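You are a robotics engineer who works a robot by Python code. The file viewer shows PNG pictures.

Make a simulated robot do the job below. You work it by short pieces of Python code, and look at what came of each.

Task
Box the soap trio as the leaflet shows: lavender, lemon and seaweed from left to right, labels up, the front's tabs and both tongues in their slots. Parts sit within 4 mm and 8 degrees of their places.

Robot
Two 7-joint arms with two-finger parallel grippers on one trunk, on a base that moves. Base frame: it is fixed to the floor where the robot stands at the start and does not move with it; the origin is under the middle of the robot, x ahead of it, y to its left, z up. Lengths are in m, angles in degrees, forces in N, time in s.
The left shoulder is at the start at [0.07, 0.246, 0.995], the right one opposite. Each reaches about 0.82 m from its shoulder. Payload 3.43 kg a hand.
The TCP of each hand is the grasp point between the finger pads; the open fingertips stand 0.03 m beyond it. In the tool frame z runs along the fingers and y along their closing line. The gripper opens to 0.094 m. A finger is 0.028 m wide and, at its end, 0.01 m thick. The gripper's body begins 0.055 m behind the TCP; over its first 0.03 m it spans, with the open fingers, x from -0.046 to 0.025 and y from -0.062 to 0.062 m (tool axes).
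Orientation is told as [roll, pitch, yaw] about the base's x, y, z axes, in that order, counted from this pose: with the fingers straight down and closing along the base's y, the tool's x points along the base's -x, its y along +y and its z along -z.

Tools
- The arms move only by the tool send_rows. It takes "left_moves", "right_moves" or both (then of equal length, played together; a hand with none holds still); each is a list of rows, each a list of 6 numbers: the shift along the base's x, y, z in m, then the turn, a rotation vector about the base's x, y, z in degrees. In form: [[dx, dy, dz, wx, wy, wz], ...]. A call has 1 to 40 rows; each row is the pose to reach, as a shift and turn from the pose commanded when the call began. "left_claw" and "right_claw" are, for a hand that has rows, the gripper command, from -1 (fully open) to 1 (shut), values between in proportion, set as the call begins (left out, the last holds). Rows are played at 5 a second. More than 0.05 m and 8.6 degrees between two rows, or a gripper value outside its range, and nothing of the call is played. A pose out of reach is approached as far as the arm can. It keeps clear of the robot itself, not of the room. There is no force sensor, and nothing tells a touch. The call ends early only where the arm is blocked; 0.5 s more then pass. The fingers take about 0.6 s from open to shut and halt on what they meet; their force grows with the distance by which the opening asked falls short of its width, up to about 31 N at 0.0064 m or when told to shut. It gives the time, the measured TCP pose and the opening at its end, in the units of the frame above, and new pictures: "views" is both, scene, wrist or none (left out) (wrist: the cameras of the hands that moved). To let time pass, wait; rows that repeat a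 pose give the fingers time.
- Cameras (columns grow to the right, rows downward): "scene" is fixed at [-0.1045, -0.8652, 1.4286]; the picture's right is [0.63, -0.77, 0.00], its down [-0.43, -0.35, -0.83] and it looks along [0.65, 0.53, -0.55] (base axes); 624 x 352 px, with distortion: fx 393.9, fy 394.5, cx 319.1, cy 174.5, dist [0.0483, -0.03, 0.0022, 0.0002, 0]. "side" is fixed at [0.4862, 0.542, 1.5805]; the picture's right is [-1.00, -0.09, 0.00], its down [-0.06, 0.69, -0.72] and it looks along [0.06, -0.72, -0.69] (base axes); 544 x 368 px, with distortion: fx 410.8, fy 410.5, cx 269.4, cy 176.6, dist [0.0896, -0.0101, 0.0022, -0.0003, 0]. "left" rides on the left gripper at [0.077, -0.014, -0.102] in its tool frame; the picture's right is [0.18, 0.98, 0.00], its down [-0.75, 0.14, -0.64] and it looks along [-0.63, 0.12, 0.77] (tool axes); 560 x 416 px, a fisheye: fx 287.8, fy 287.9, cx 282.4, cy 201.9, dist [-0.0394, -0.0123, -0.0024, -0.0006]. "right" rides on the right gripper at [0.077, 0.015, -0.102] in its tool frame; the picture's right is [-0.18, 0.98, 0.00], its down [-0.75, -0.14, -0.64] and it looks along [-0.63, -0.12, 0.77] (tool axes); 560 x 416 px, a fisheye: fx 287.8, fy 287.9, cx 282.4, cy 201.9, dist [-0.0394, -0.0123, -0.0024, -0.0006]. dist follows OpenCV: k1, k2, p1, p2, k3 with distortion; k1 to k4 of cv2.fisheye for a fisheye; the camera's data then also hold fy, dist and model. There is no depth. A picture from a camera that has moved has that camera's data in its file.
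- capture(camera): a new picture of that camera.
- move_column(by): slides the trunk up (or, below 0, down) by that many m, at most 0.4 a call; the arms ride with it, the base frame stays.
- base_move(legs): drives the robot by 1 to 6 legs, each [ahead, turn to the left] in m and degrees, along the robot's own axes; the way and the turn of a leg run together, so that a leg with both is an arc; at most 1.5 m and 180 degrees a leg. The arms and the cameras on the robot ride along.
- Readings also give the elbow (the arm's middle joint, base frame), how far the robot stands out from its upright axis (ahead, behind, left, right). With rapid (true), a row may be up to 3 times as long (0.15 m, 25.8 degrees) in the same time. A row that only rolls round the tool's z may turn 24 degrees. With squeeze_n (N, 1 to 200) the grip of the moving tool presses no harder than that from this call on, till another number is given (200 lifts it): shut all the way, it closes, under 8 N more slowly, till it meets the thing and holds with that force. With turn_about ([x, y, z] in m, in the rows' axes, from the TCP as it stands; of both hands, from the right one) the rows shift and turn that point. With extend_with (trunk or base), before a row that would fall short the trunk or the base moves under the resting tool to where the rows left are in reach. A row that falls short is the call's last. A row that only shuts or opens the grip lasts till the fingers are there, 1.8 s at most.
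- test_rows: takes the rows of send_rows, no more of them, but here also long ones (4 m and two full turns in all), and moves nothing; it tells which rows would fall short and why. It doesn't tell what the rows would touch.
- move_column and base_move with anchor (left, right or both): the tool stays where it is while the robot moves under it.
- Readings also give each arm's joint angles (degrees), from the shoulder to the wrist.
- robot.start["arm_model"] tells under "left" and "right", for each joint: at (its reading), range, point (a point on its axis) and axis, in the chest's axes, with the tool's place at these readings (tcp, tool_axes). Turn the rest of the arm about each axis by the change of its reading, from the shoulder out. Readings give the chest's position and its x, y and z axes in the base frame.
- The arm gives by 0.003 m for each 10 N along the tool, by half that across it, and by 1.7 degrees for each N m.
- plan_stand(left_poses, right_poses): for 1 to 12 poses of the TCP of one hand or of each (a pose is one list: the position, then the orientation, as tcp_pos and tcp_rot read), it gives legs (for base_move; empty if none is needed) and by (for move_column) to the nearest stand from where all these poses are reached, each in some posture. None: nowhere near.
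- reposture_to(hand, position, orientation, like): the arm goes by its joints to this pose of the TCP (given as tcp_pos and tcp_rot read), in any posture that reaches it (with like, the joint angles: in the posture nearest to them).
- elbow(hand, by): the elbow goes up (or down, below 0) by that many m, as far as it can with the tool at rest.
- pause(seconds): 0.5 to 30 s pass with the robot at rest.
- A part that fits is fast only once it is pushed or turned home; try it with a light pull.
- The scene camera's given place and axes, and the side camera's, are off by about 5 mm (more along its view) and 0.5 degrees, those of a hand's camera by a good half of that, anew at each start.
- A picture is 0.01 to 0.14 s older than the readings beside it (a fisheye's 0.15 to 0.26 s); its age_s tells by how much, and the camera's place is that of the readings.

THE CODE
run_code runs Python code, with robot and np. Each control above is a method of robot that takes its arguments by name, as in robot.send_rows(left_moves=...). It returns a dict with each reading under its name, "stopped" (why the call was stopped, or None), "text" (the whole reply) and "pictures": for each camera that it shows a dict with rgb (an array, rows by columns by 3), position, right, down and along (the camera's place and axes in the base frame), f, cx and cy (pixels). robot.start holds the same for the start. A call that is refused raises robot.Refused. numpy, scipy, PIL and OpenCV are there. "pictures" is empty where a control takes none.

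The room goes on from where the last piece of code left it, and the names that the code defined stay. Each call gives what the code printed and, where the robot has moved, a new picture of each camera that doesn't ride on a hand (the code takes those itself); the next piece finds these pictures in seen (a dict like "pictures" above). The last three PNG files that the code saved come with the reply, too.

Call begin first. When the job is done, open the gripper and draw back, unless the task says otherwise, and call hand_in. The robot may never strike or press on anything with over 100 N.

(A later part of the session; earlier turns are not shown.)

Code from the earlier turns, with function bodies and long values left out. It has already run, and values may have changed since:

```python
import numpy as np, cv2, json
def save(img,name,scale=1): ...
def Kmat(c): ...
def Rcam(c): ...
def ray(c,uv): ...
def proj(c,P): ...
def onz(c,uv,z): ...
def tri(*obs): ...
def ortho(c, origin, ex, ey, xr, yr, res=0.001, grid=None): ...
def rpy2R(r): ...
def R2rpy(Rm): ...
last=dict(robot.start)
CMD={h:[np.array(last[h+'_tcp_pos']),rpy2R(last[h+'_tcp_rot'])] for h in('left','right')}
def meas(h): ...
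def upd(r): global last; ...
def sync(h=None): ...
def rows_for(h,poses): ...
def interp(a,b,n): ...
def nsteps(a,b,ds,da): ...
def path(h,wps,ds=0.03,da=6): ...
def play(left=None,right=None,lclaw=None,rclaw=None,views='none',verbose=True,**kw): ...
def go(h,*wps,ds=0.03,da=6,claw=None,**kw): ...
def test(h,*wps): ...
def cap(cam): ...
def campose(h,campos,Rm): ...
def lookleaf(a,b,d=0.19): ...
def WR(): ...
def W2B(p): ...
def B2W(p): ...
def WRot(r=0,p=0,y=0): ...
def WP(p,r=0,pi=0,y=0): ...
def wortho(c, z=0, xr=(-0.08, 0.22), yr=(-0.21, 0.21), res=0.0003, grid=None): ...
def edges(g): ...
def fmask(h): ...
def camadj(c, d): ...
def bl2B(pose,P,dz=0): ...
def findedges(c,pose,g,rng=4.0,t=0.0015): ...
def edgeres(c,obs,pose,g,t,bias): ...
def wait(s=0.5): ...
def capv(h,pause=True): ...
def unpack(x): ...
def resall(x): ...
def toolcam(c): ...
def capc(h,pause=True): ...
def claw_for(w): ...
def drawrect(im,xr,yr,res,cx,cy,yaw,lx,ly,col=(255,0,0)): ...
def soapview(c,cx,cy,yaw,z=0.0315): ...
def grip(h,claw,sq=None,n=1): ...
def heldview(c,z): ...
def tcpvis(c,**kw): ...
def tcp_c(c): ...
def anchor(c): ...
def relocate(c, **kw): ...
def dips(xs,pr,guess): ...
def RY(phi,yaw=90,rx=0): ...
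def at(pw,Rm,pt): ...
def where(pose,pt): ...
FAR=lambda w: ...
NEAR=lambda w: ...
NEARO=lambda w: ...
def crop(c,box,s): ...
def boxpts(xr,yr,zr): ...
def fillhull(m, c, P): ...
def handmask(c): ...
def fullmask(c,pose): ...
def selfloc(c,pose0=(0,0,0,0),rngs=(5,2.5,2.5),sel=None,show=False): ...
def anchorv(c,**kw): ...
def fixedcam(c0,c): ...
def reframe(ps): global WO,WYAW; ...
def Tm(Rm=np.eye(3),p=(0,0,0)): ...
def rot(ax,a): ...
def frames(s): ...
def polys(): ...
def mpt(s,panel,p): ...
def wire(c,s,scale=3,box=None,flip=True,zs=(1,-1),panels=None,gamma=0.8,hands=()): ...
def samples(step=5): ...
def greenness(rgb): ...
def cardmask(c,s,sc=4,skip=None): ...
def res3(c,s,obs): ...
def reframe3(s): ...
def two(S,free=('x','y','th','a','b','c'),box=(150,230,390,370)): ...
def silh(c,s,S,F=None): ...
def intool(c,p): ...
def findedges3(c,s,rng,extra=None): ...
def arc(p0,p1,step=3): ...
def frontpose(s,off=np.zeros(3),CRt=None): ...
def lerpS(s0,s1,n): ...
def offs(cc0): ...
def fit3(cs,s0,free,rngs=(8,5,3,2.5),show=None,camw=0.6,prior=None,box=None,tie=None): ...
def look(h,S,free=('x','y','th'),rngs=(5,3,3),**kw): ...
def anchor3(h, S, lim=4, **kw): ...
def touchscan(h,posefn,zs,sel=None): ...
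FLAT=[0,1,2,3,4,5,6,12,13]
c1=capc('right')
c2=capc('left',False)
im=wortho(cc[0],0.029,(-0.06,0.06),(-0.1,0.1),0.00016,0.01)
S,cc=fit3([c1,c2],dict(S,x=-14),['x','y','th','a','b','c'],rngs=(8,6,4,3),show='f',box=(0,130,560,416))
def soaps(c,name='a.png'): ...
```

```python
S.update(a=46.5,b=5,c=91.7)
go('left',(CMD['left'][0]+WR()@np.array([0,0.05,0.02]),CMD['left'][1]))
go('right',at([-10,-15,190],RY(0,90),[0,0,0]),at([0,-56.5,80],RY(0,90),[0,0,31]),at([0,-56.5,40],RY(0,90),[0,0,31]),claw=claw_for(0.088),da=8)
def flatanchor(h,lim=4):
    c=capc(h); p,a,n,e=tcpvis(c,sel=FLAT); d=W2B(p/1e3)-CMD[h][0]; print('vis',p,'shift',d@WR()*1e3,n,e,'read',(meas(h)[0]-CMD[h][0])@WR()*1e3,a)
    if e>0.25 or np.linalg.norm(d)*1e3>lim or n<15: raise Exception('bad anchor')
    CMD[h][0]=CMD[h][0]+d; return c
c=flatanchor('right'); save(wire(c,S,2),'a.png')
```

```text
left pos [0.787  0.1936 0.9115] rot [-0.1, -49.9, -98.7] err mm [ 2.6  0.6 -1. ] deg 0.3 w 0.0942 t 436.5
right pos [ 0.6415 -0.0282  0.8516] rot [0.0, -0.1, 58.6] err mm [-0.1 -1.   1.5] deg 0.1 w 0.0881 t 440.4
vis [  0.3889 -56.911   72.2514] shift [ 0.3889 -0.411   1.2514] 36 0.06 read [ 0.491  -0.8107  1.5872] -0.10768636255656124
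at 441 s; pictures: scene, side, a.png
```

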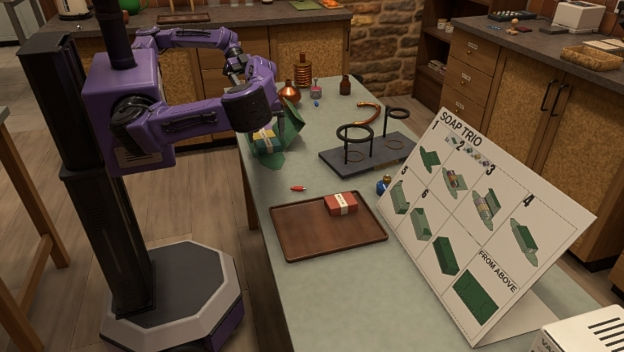

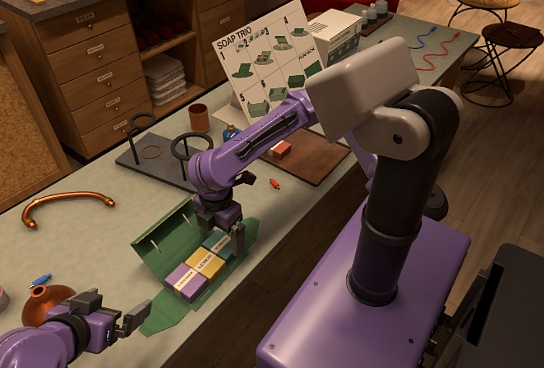

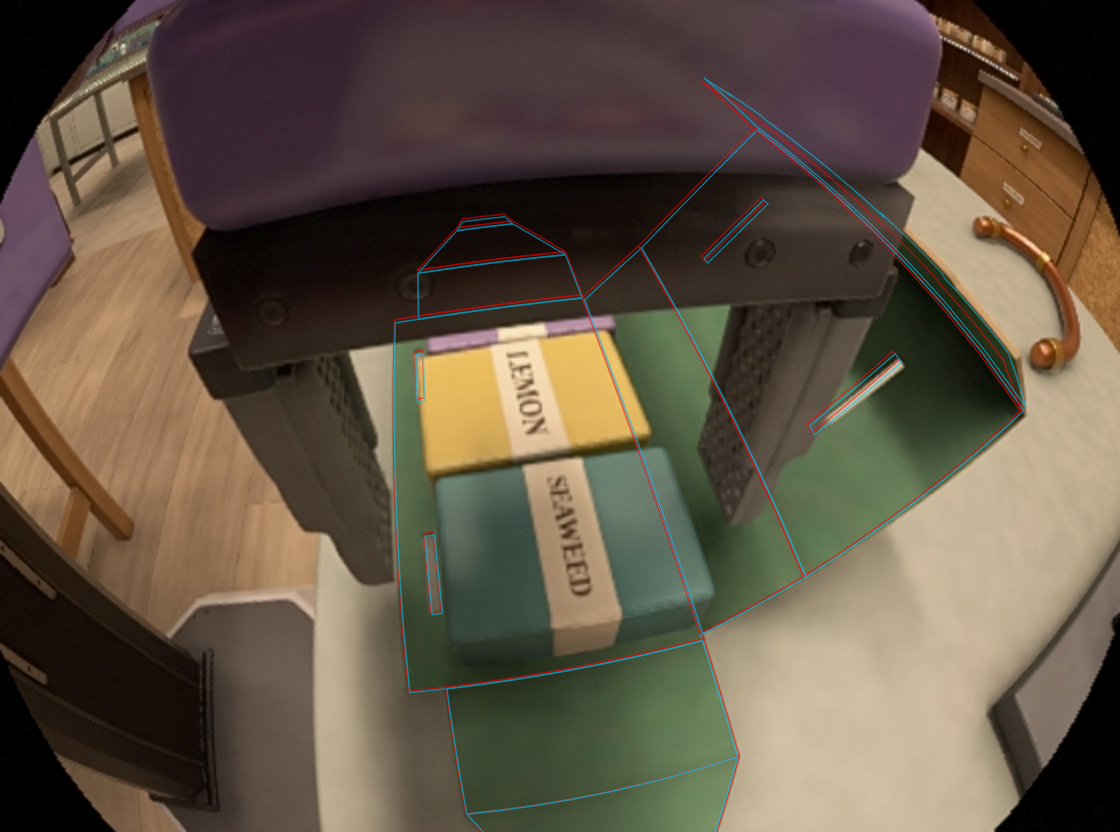

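```python
for y in(-56.5,0,56.5):
    go('right',at([1,y,38],RY(0,90),[0,0,31]),at([1,y,21],RY(0,90),[0,0,31]),at([0,y,21],RY(0,90),[0,0,31]),ds=0.015,verbose=False)
    try: flatanchor('right',2.5); go('right',at([0,y,21],RY(0,90),[0,0,31]),verbose=False)
    except Exception as e: print(e)
    grip('right',1,8); grip('right',claw_for(0.088),25)
    go('right',at([0,y,38],RY(0,90),[0,0,31]),ds=0.01,verbose=False)
go('right',at([-10,30,130],RY(0,90),[0,0,31]),at([5,-15,185],RY(0,0),[0,0,0]),claw=-1,da=8)
c1=capc('right'); c2=capc('left',False)
S,cc=fit3([c1,c2],S,['x','y','th','a','b','c'],rngs=(4,3,3),prior=dict(a=0.2,b=0.2,c=0.2)); reframe3(S); soaps(cc[0])
```

```text
vis [  0.9429 -56.391   51.2688] shift [ 0.9429  0.109  -0.7312] 25 0.05 read [ 0.3116  0.2513 -0.9128] 0.05536122614315342
right pos [ 0.6422 -0.0264  0.8304] rot [0.1, 0.0, 58.6] err mm [ 0.6  0.8 -0.7] deg 0.1 w 0.0748 t 444.1
right pos [ 0.6423 -0.0264  0.8302] rot [0.2, 0.0, 58.6] err mm [ 0.7  0.8 -0.9] deg 0.2 w 0.0878 t 444.7
vis [-0.9527  0.6473 52.9091] shift [-0.9527  0.6473  0.9091] 22 0.05 read [-2.9061  0.4778 -0.1128] -0.040221026945901836
right pos [0.6702 0.0213 0.8318] rot [0.1, -0.1, 58.5] err mm [-0.8  0.2  0.7] deg 0.2 w 0.075 t 449.6
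right pos [0.6704 0.0214 0.8316] rot [0.1, -0.1, 58.5] err mm [-0.6  0.3  0.5] deg 0.2 w 0.0878 t 450.2
vis [-0.0007 57.3252 51.4149] shift [-0.0007  0.8252 -0.5851] 32 0.05 read [-1.2553  0.9806  0.0872] 0.03778964859821275
right pos [0.6994 0.0691 0.8323] rot [0.1, -0.1, 58.5] err mm [-1.1 -0.2  1.2] deg 0.2 w 0.0748 t 455.1
right pos [0.6986 0.0698 0.8313] rot [0.1, -0.1, 58.5] err mm [-1.9  0.5  0.2] deg 0.2 w 0.0878 t 455.7
right pos [0.6667 0.0058 0.9639] rot [0.1, 0.0, -31.2] err mm [-0.8  0.1 -0.2] deg 0.2 w 0.0939 t 460.3
{'x': (0.2, 0.4), 'y': (0.4, 0.5), 'th': (-0.1, 0.0), 'a': (45.1, 0.5), 'b': (4.6, 0.9), 'c': (92.4, 0.5)} n [164, 140] med 0.12 cam [-0.9  0.3 -0.1  0.9 -0.3 -0.5]
frame [0.6714 0.0213 0.7791] -31.468857699431904
at 461 s; pictures: scene, side, a.png
```

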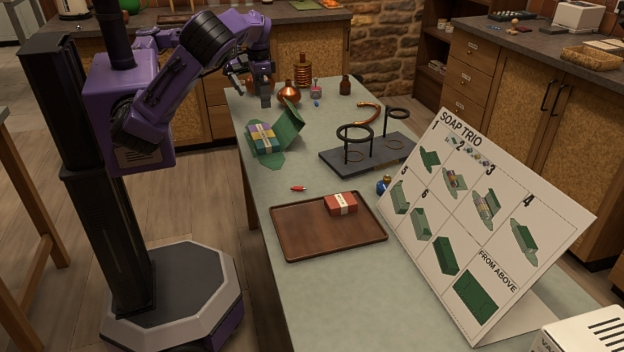

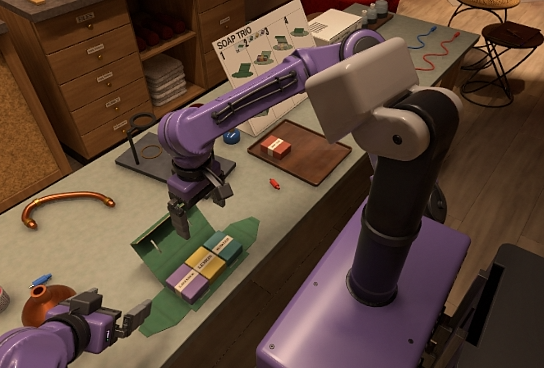

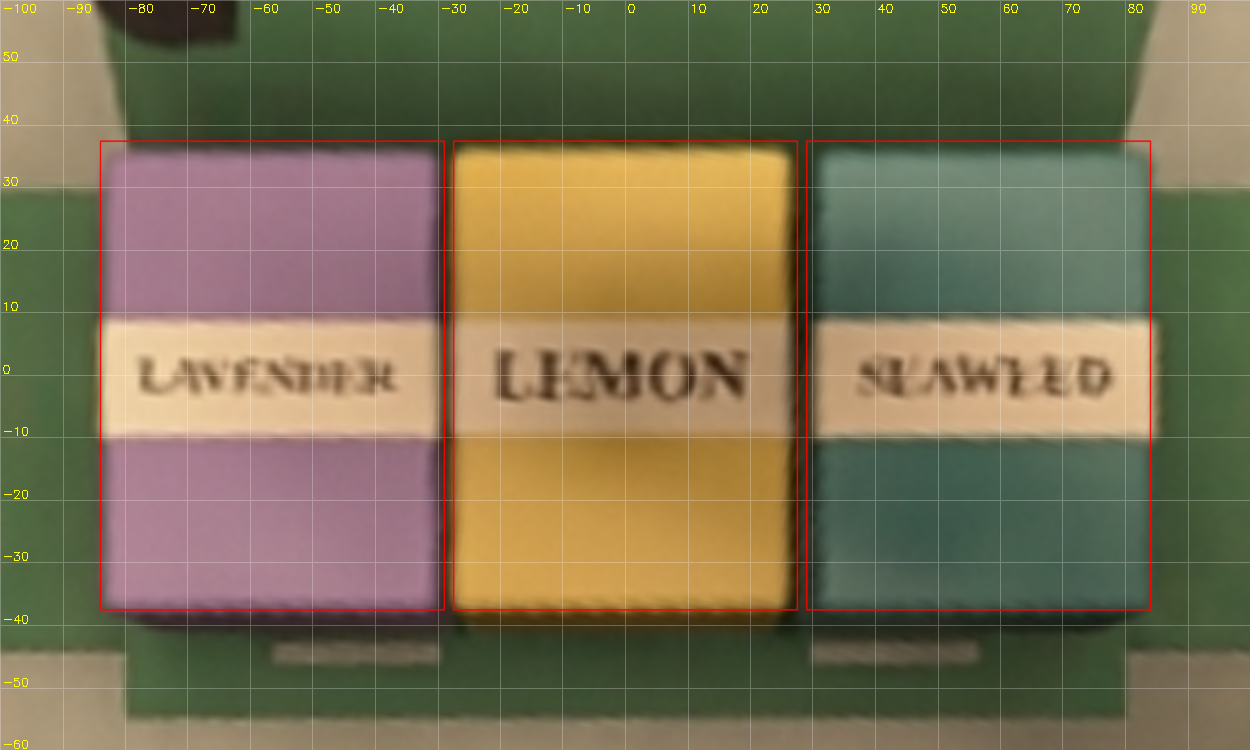

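```python
wl=campose('left',W2B([-0.045,0.285,0.115]),WRot(0,-48,-90))
go('left',(wl[0]+[0,0,0.02],wl[1]),wl)
def pushpose(s,gap=0,d=12):
    lid=s['a']+s['b']
    if lid<=90:
        p=mpt(s,'lid',[82,0,-1]); return at([p[0]+gap,0,p[2]],RY(0),[0,-47,31-d])
    p=mpt(s,'lid',[82-d,0,-1-gap]); return at([p[0],0,p[2]],RY(0),[0,-47,31])
fp=pushpose(S,8)
go('right',at([40,0,200],RY(0,90),[0,0,0]),(fp[0]+[0,0,0.07],fp[1]),fp,da=8)
c1=capc('right'); c2=capc('left',False)
S,cc=fit3([c1,c2],S,['x','y','th','a','b','c'],rngs=(4,3,3),prior=dict(a=0.2,b=0.2,c=0.2),show='f'); print(offs(cc[0]))
```

```text
left pos [0.7303 0.1718 0.8818] rot [-0.1, -48.1, -121.2] err mm [ 3.  -0.2 -1.3] deg 0.2 w 0.0942 t 462.3
right pos [ 0.7427 -0.0217  0.8898] rot [0.3, 0.1, 58.6] err mm [-0.   0.6  0.9] deg 0.3 w 0.0939 t 466.2
{'x': (-1.2, 0.4), 'y': (-1.0, 0.4), 'th': (-0.0, 0.0), 'a': (45.0, 0.5), 'b': (4.6, 0.8), 'c': (93.3, 0.8)} n [104, 115] med 0.21 cam [-0.8 -0.5  0.1  0.8  0.5 -0.9]
[ 0.3818  0.298  -0.661 ]
at 467 s; pictures: scene, side, f0.png, f1.png
```

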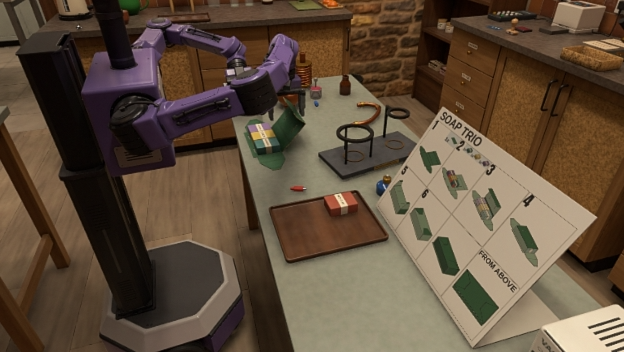

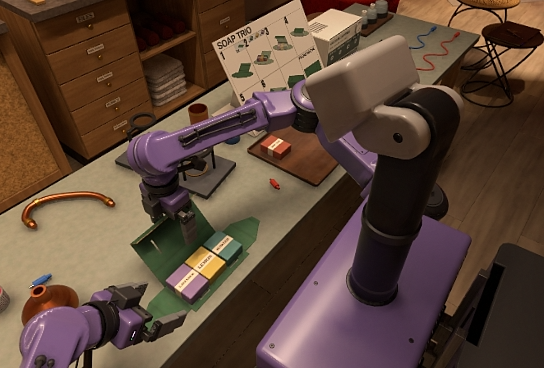

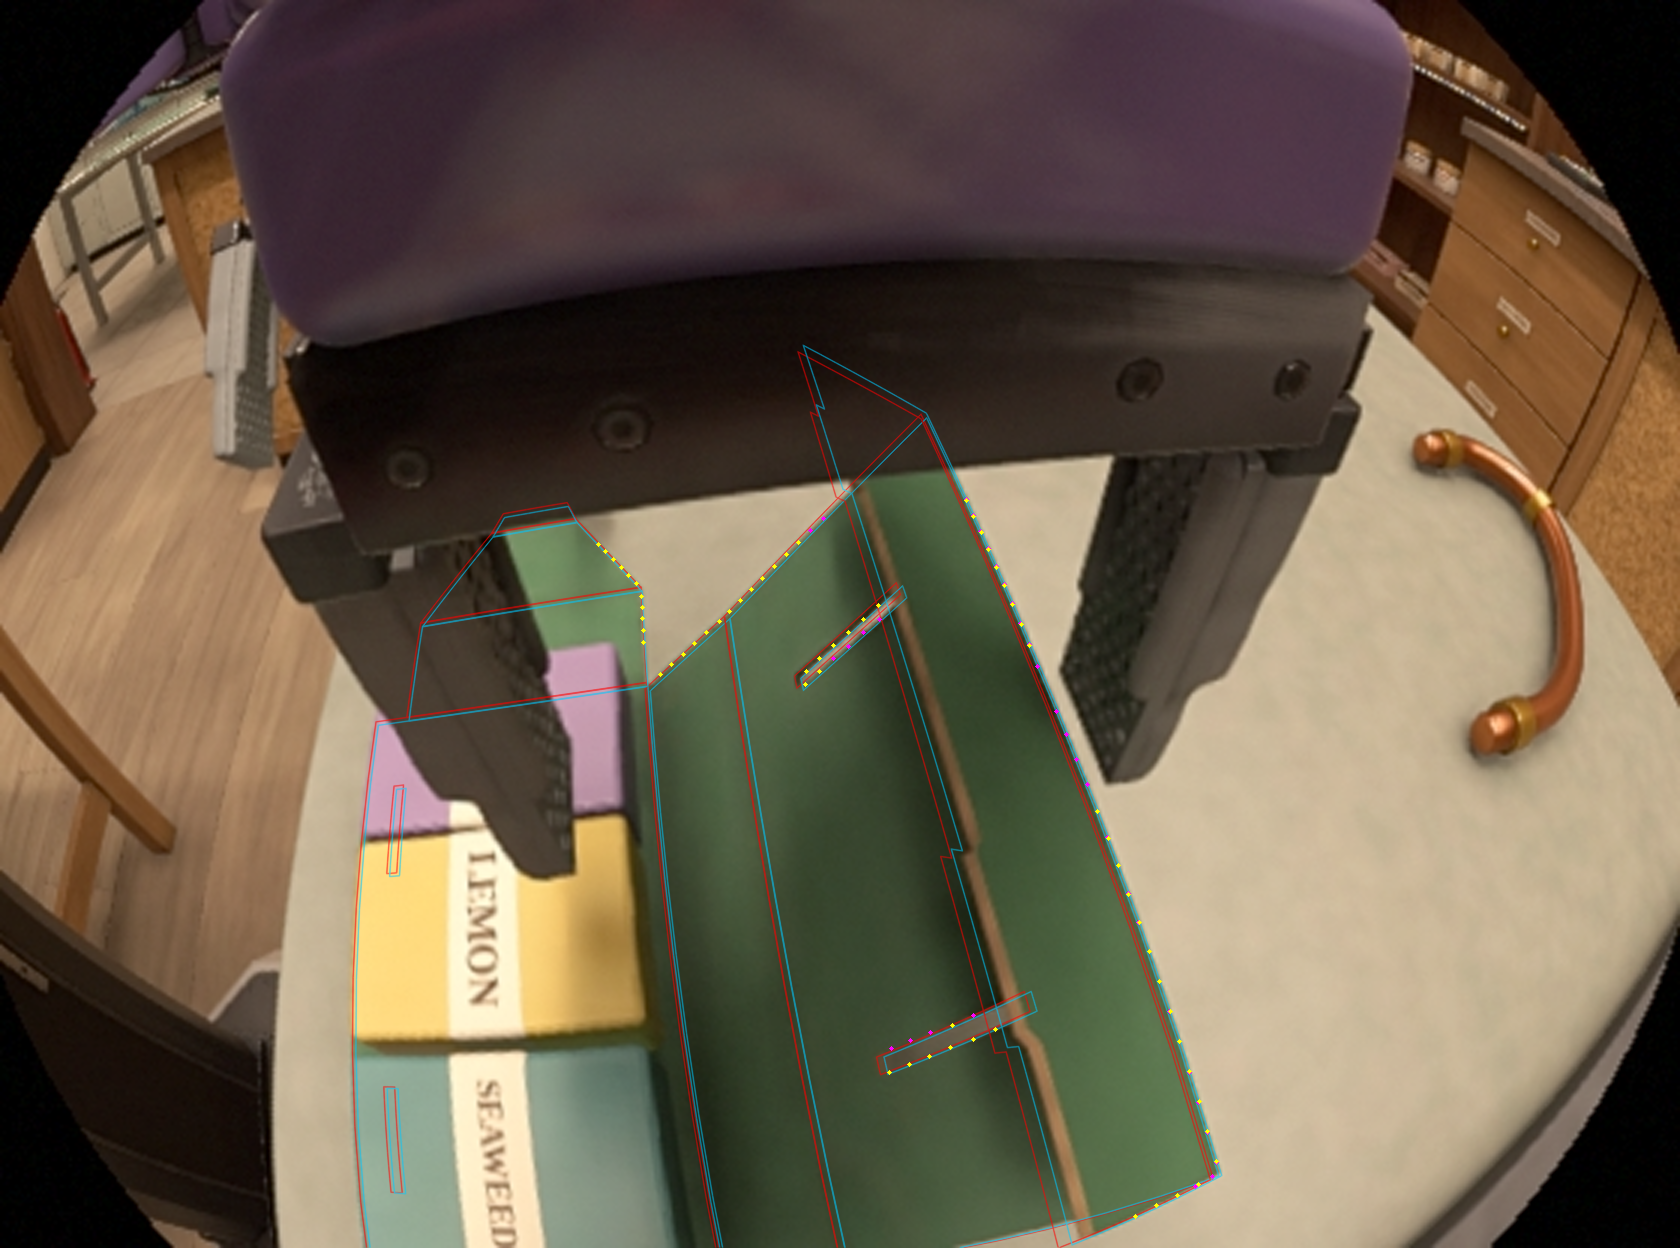

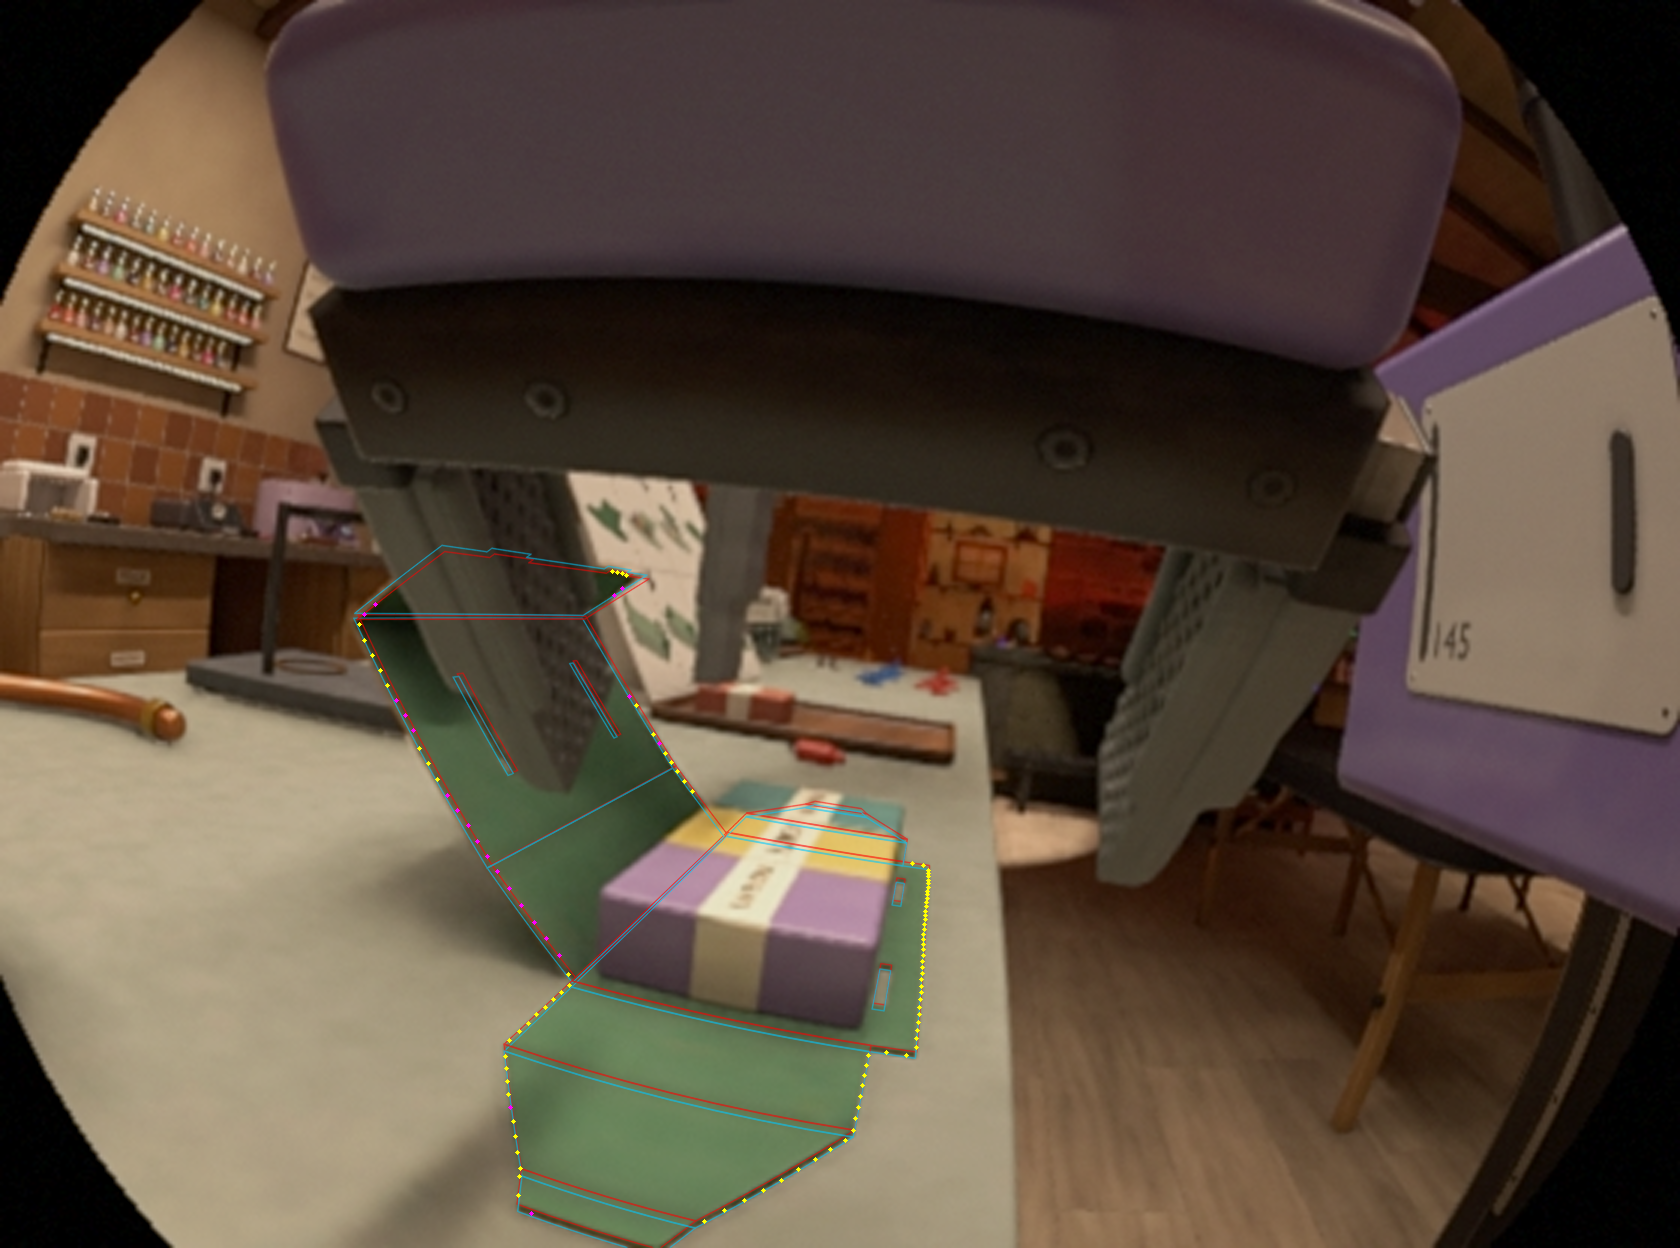

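```python
S.update(x=0,y=0,th=0,c=90)
def multi(*ss,n=6):
    out=[]
    for s0,s1 in zip(ss,ss[1:]): out+=lerpS(s0,s1,n)
    return out
pth=multi(S,dict(S,a=60,b=12),dict(S,a=75,b=20),dict(S,a=86,b=30))
play(right=[pushpose(S,4),pushpose(S,0)]+[pushpose(s) for s in pth])
c1=capc('right'); c2=capc('left',False)
S,cc=fit3([c1,c2],pth[-1],['x','y','th','a','b','c'],rngs=(10,8,6,4,3),show='f',box=(0,130,560,416))
def contact(cc0,s):
    tip=where(tcp_c(cc0),[0,-47,31]); F=frames(s)['lid']; print('tip',tip,'in lid',np.linalg.solve(F,np.r_[tip,1])[:3],'tab',mpt(s,'front',[39.1,0,0]),'offs',offs(cc0))
contact(cc[0],S)
```

```text
right pos [0.6422 0.038  0.9144] rot [-0.1, 0.1, 58.5] err mm [-1.1 -0.5  0.7] deg 0.1 w 0.0939 t 471.0
{'x': (-0.9, 0.4), 'y': (-1.2, 0.4), 'th': (0.1, 0.0), 'a': (79.5, 0.4), 'b': (36.8, 0.5), 'c': (103.5, 24.9)} n [100, 130] med 0.15 cam [-0.7 -0.2 -0.1  0.8  0.2 -0.8]
tip [ 14.0231  -1.5177 104.4197] in lid [72.8592 -0.353   1.2181] tab [-18.961   -1.1979  88.1104] offs [-0.0557  1.3967 -0.9327]
at 471 s; pictures: scene, side, f0.png, f1.png
```

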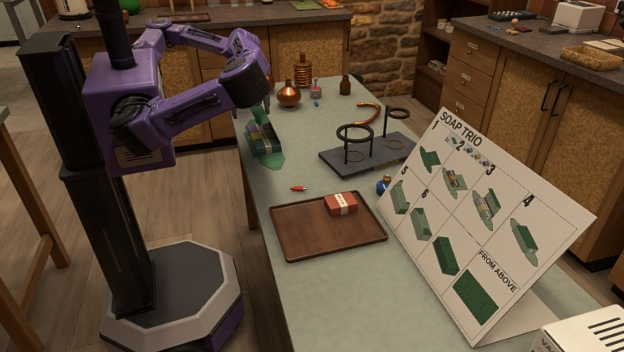

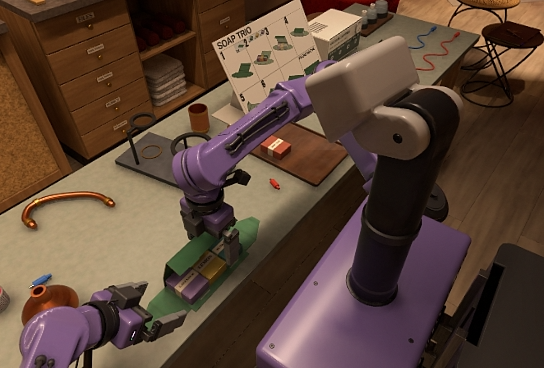

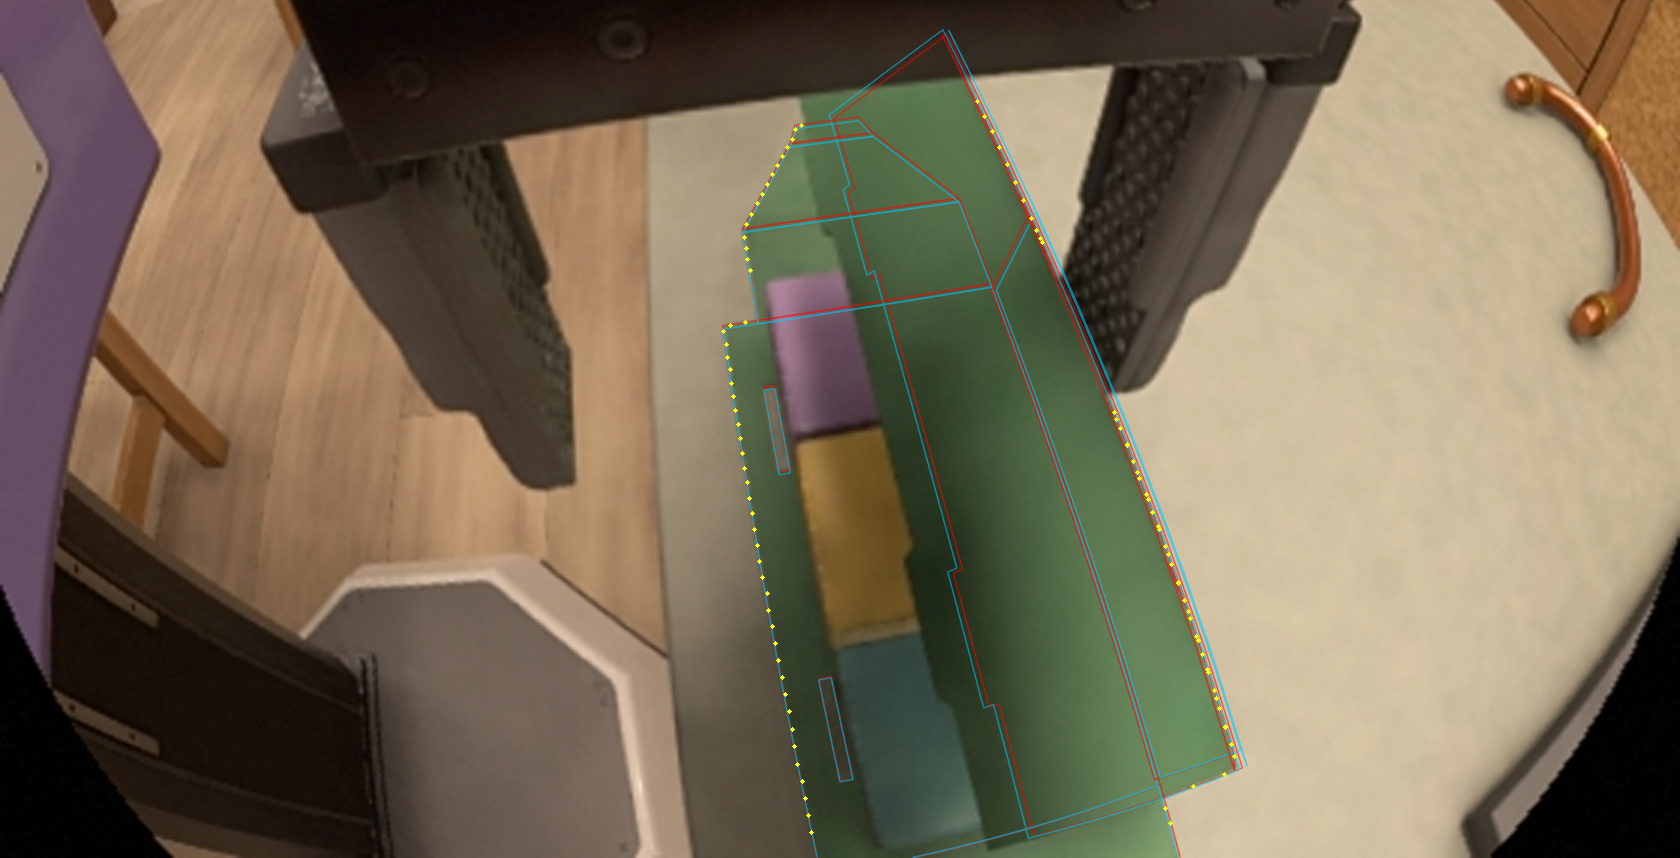

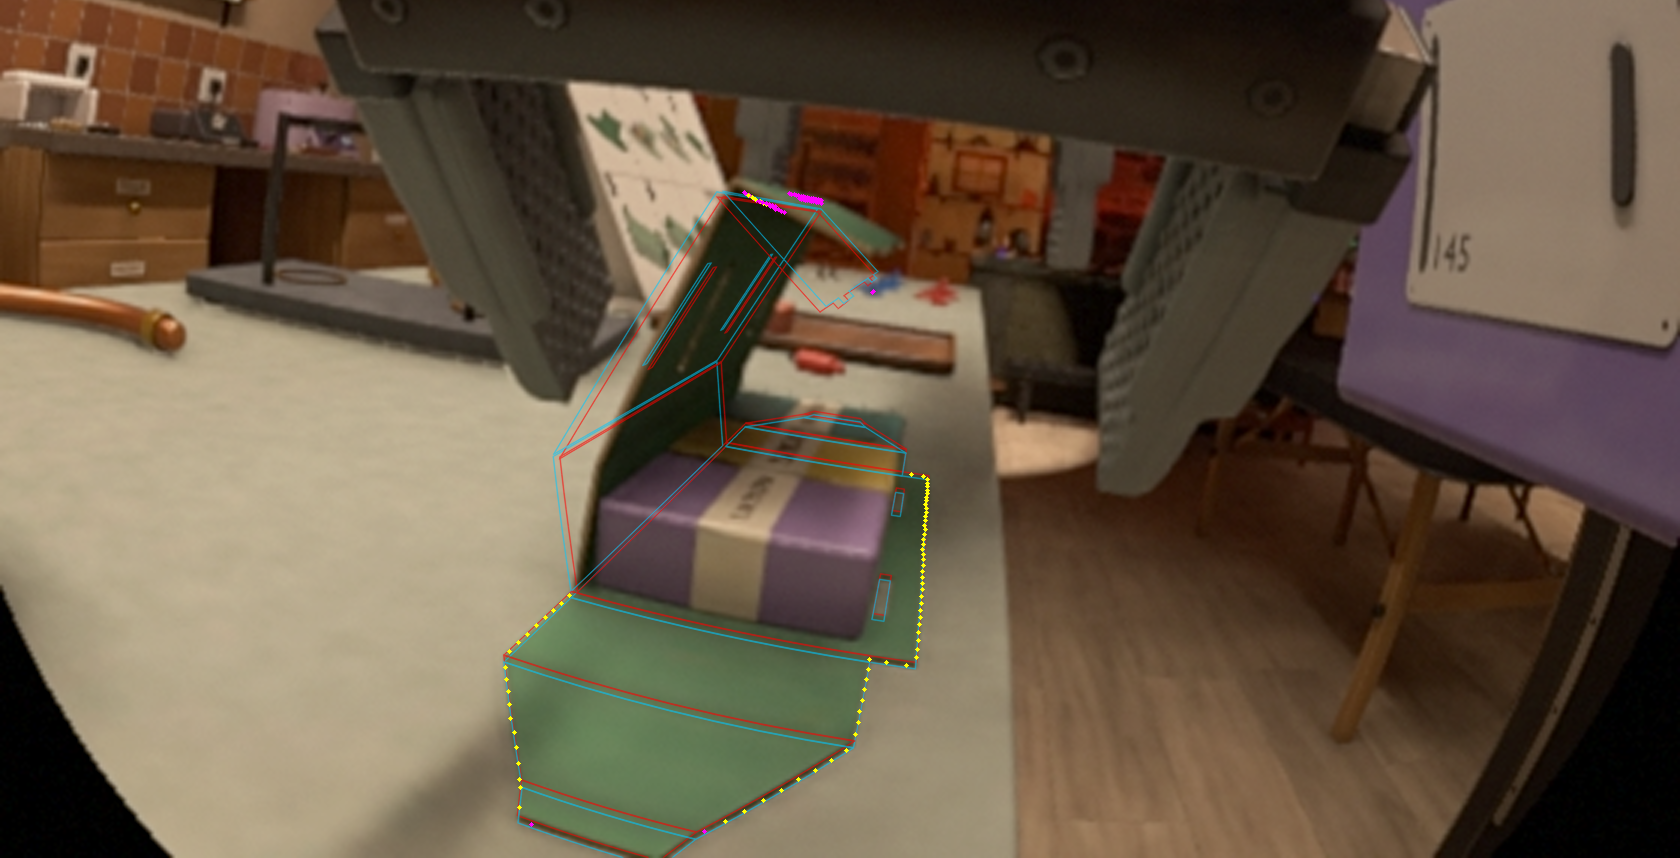

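```python
def yview(c,y,xr=(-70,130),zr=(-10,140),res=0.15,s=None,gamma=0.7,grid=10):
    # side view on the plane y=const; picture right = -x for the left camera
    c2=dict(c); c2['rgb']=(255*(c['rgb']/255.)**gamma).astype(np.uint8)
    im=ortho(c2,W2B([0,y/1e3,0]),WR()[:,0],[0,0,1],np.array(xr)/1e3,np.array(zr)/1e3,res/1e3,grid/1e3)
    if s is not None:
        pts=[mpt(s,'floor',[-53,0,0]),mpt(s,'back',[0,0,0]),mpt(s,'lid',[0,0,0]),mpt(s,'front',[0,0,0]),mpt(s,'front',[37.1,0,0])]
        uv=np.array([[(p[0]-xr[0])/res,(zr[1]-p[2])/res] for p in pts])
        cv2.polylines(im,[np.round(uv*16).astype(np.int32)],False,(255,0,0),1,cv2.LINE_AA,4)
    return im
cL=cc[1]; S.update(c=90,a=93,b=20)
save(yview(cL,86.7+S['y'],s=S),'a.png')
```

```text
at 471 s; pictures: a.png
```

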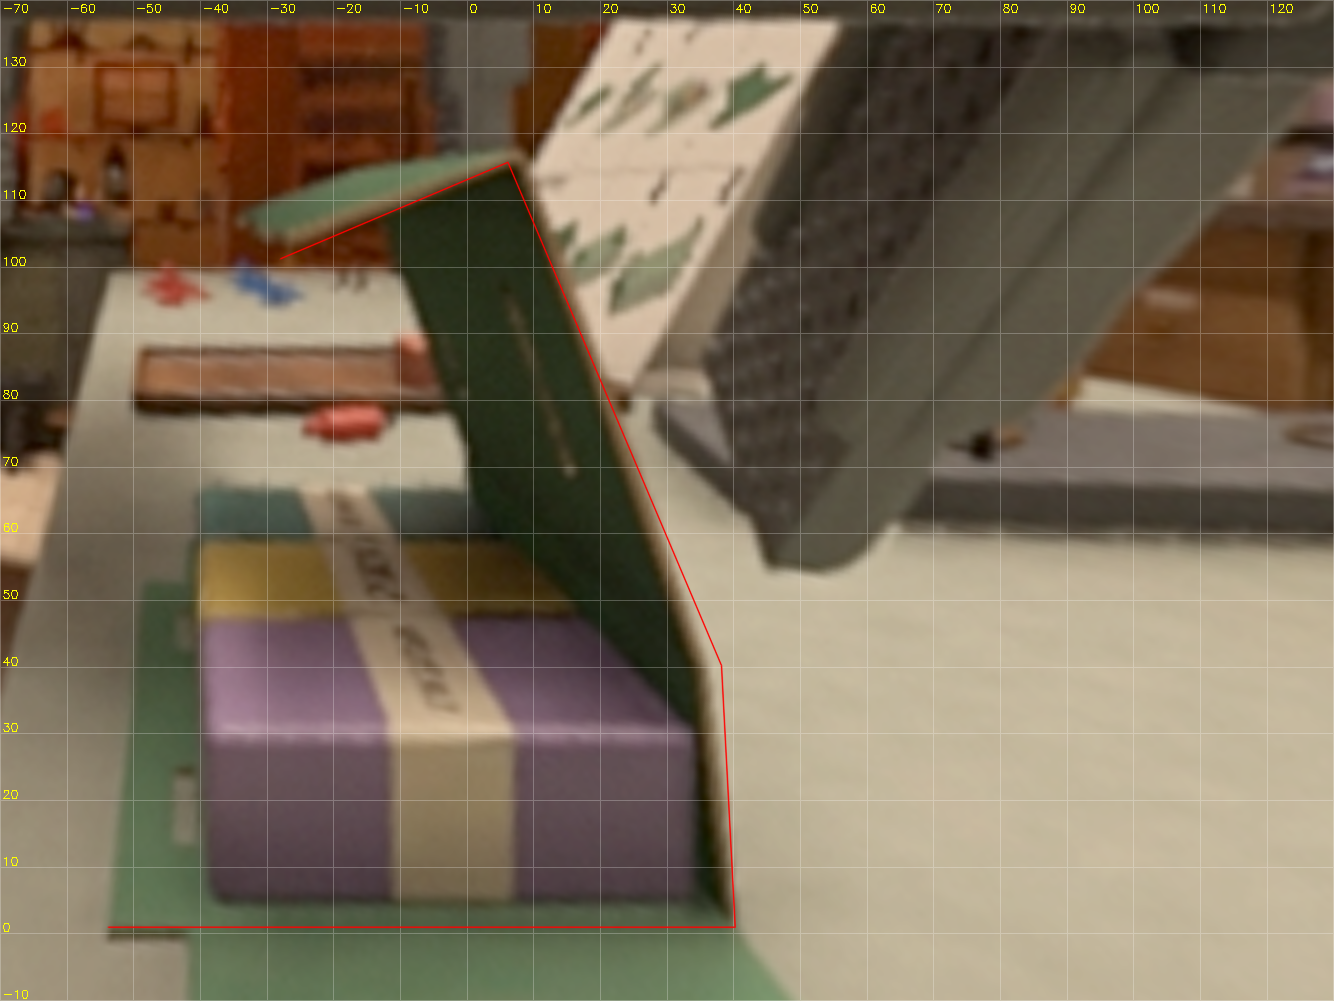

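```python
S.update(a=96,b=14.5,c=89)
def tip_to(s,d,off): 
    p=mpt(s,'lid',[82-d,0,-1])+off; return at([p[0],0,p[2]],RY(0),[0,-47,31])
off=where(CMD['right'],[0,-47,31])-mpt(S,'lid',[82-13.5,0,-1]); print(off)
pth=lerpS(S,dict(S,a=92,b=35),8)
play(right=[tip_to(s,13.5,off) for s in pth])
c1=capc('right'); c2=capc('left',False)
def lcam(c):
    c2=dict(c); c2.update({k:cL[k] for k in('position','right','down','along')}); return c2
save(yview(lcam(c2),86.7+S['y'],s=pth[-1],xr=(-70,70),zr=(-10,130)),'a.png')
```

```text
[ 0.967   1.1657 -1.0387]
right pos [0.6308 0.0455 0.9056] rot [-0.2, 0.1, 58.5] err mm [-0.  -0.7  0.9] deg 0.2 w 0.0939 t 473.3
at 474 s; pictures: scene, side, a.png
```

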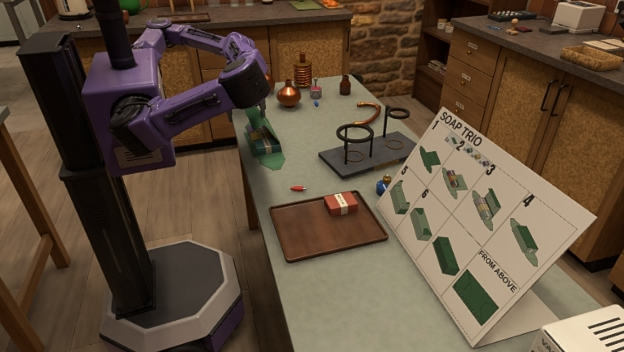

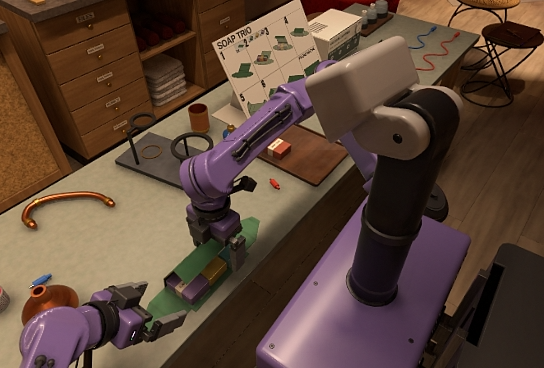

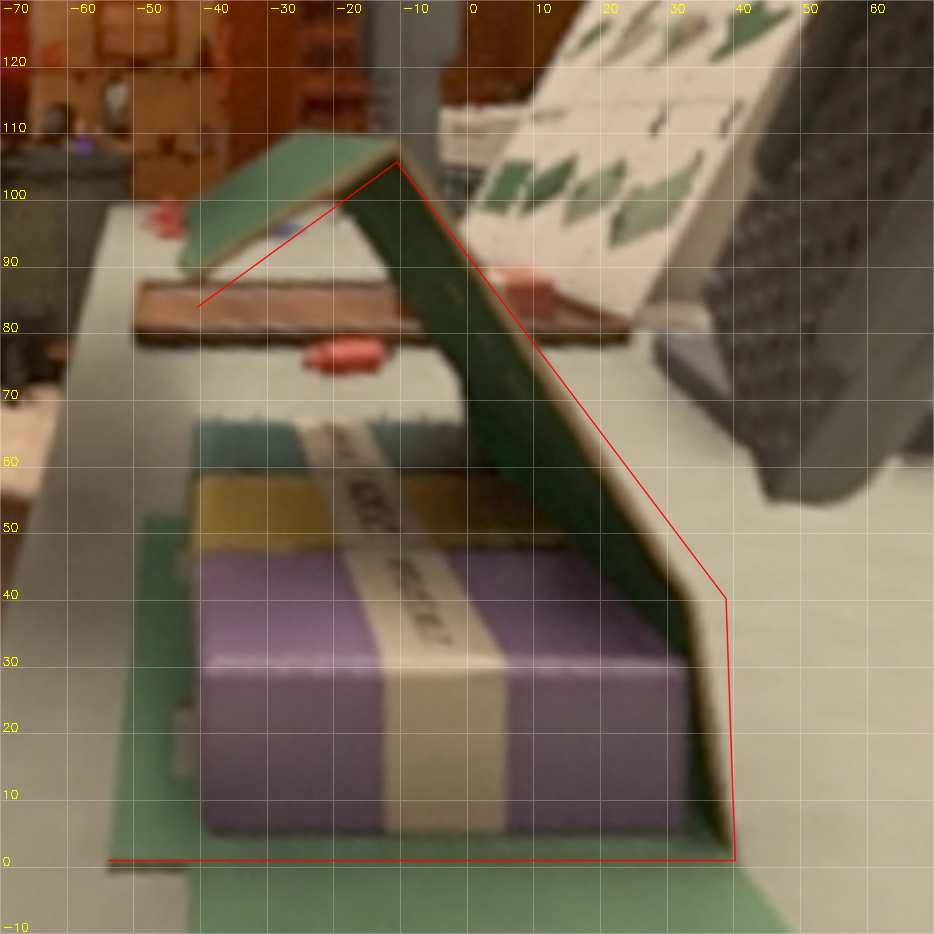

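```python
S=pth[-1]; ims=[]
for tgt in (dict(S,a=91,b=46),dict(S,a=90,b=58)):
    pth=lerpS(S,tgt,5); play(right=[tip_to(s,13.5,off) for s in pth]); S=tgt
    c2=capc('left'); ims.append(yview(lcam(c2),86.7+S['y'],s=S,xr=(-70,60),zr=(-10,120)))
save(np.hstack(ims),'a.png')
```

```text
right pos [0.6219 0.0509 0.8968] rot [-0.2, 0.1, 58.5] err mm [-1.8  0.4 -0. ] deg 0.2 w 0.0939 t 475.2
right pos [0.6159 0.054  0.887 ] rot [0.0, 0.0, 58.7] err mm [-1.5 -0.4  0.5] deg 0.2 w 0.0938 t 477.0
at 477 s; pictures: scene, side, a.png
```

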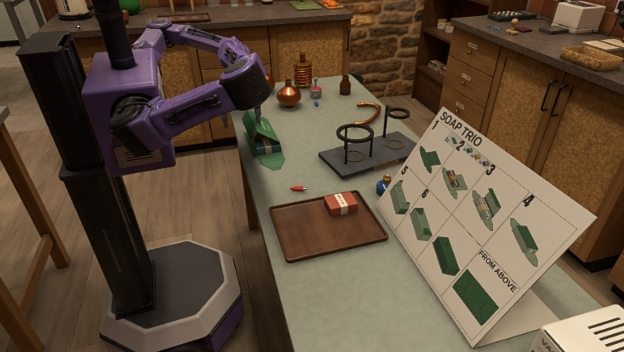

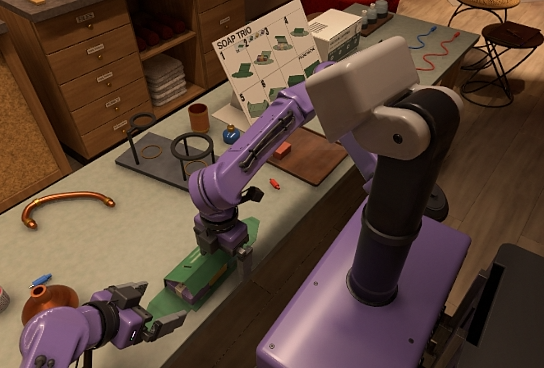

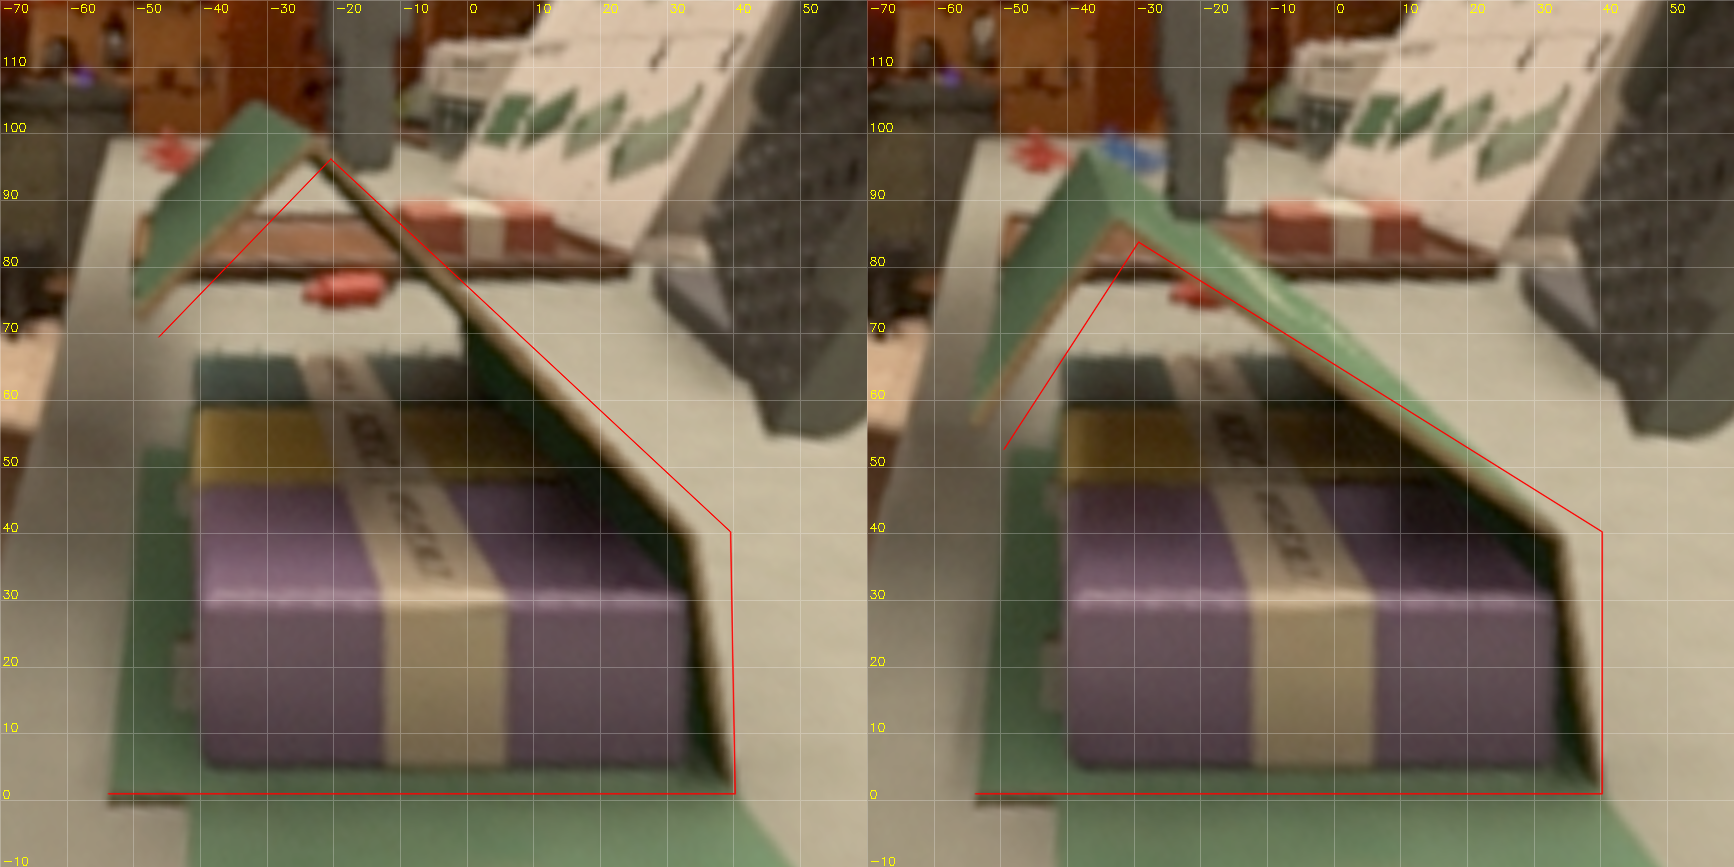

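```python
S.update(a=99.5,b=45.5,c=88)
tipw=where(CMD['right'],[0,-47,31]); loc=np.linalg.solve(frames(S)['lid'],np.r_[tipw,1])[:3]; print(loc)
d=82-loc[0]; off=tipw-mpt(S,'lid',[82-d,0,-1]); print(d,off); ims=[]
for tgt in (dict(S,a=94,b=64),dict(S,a=90,b=80)):
    pth=lerpS(S,tgt,6); play(right=[tip_to(s,d,off) for s in pth]); S=tgt
    c2=capc('left'); ims.append(yview(lcam(c2),86.7+S['y'],s=S,xr=(-70,60),zr=(-10,100)))
save(np.hstack(ims),'a.png'); c1=capc('right',False); save(wire(c1,S,3,(0,130,560,416)),'b.png')
```

```text
[62.0653  1.1953 -1.28  ]
19.934650459759162 [0.1594 1.1955 0.2294]
right pos [0.6142 0.0547 0.8746] rot [0.0, 0.1, 58.6] err mm [-0.5 -1.4 -0.1] deg 0.1 w 0.0938 t 479.0
right pos [0.6137 0.0568 0.8638] rot [0.0, 0.1, 58.6] err mm [-0.1  0.2  1.4] deg 0.1 w 0.0936 t 481.2
at 482 s; pictures: scene, side, a.png, b.png
```

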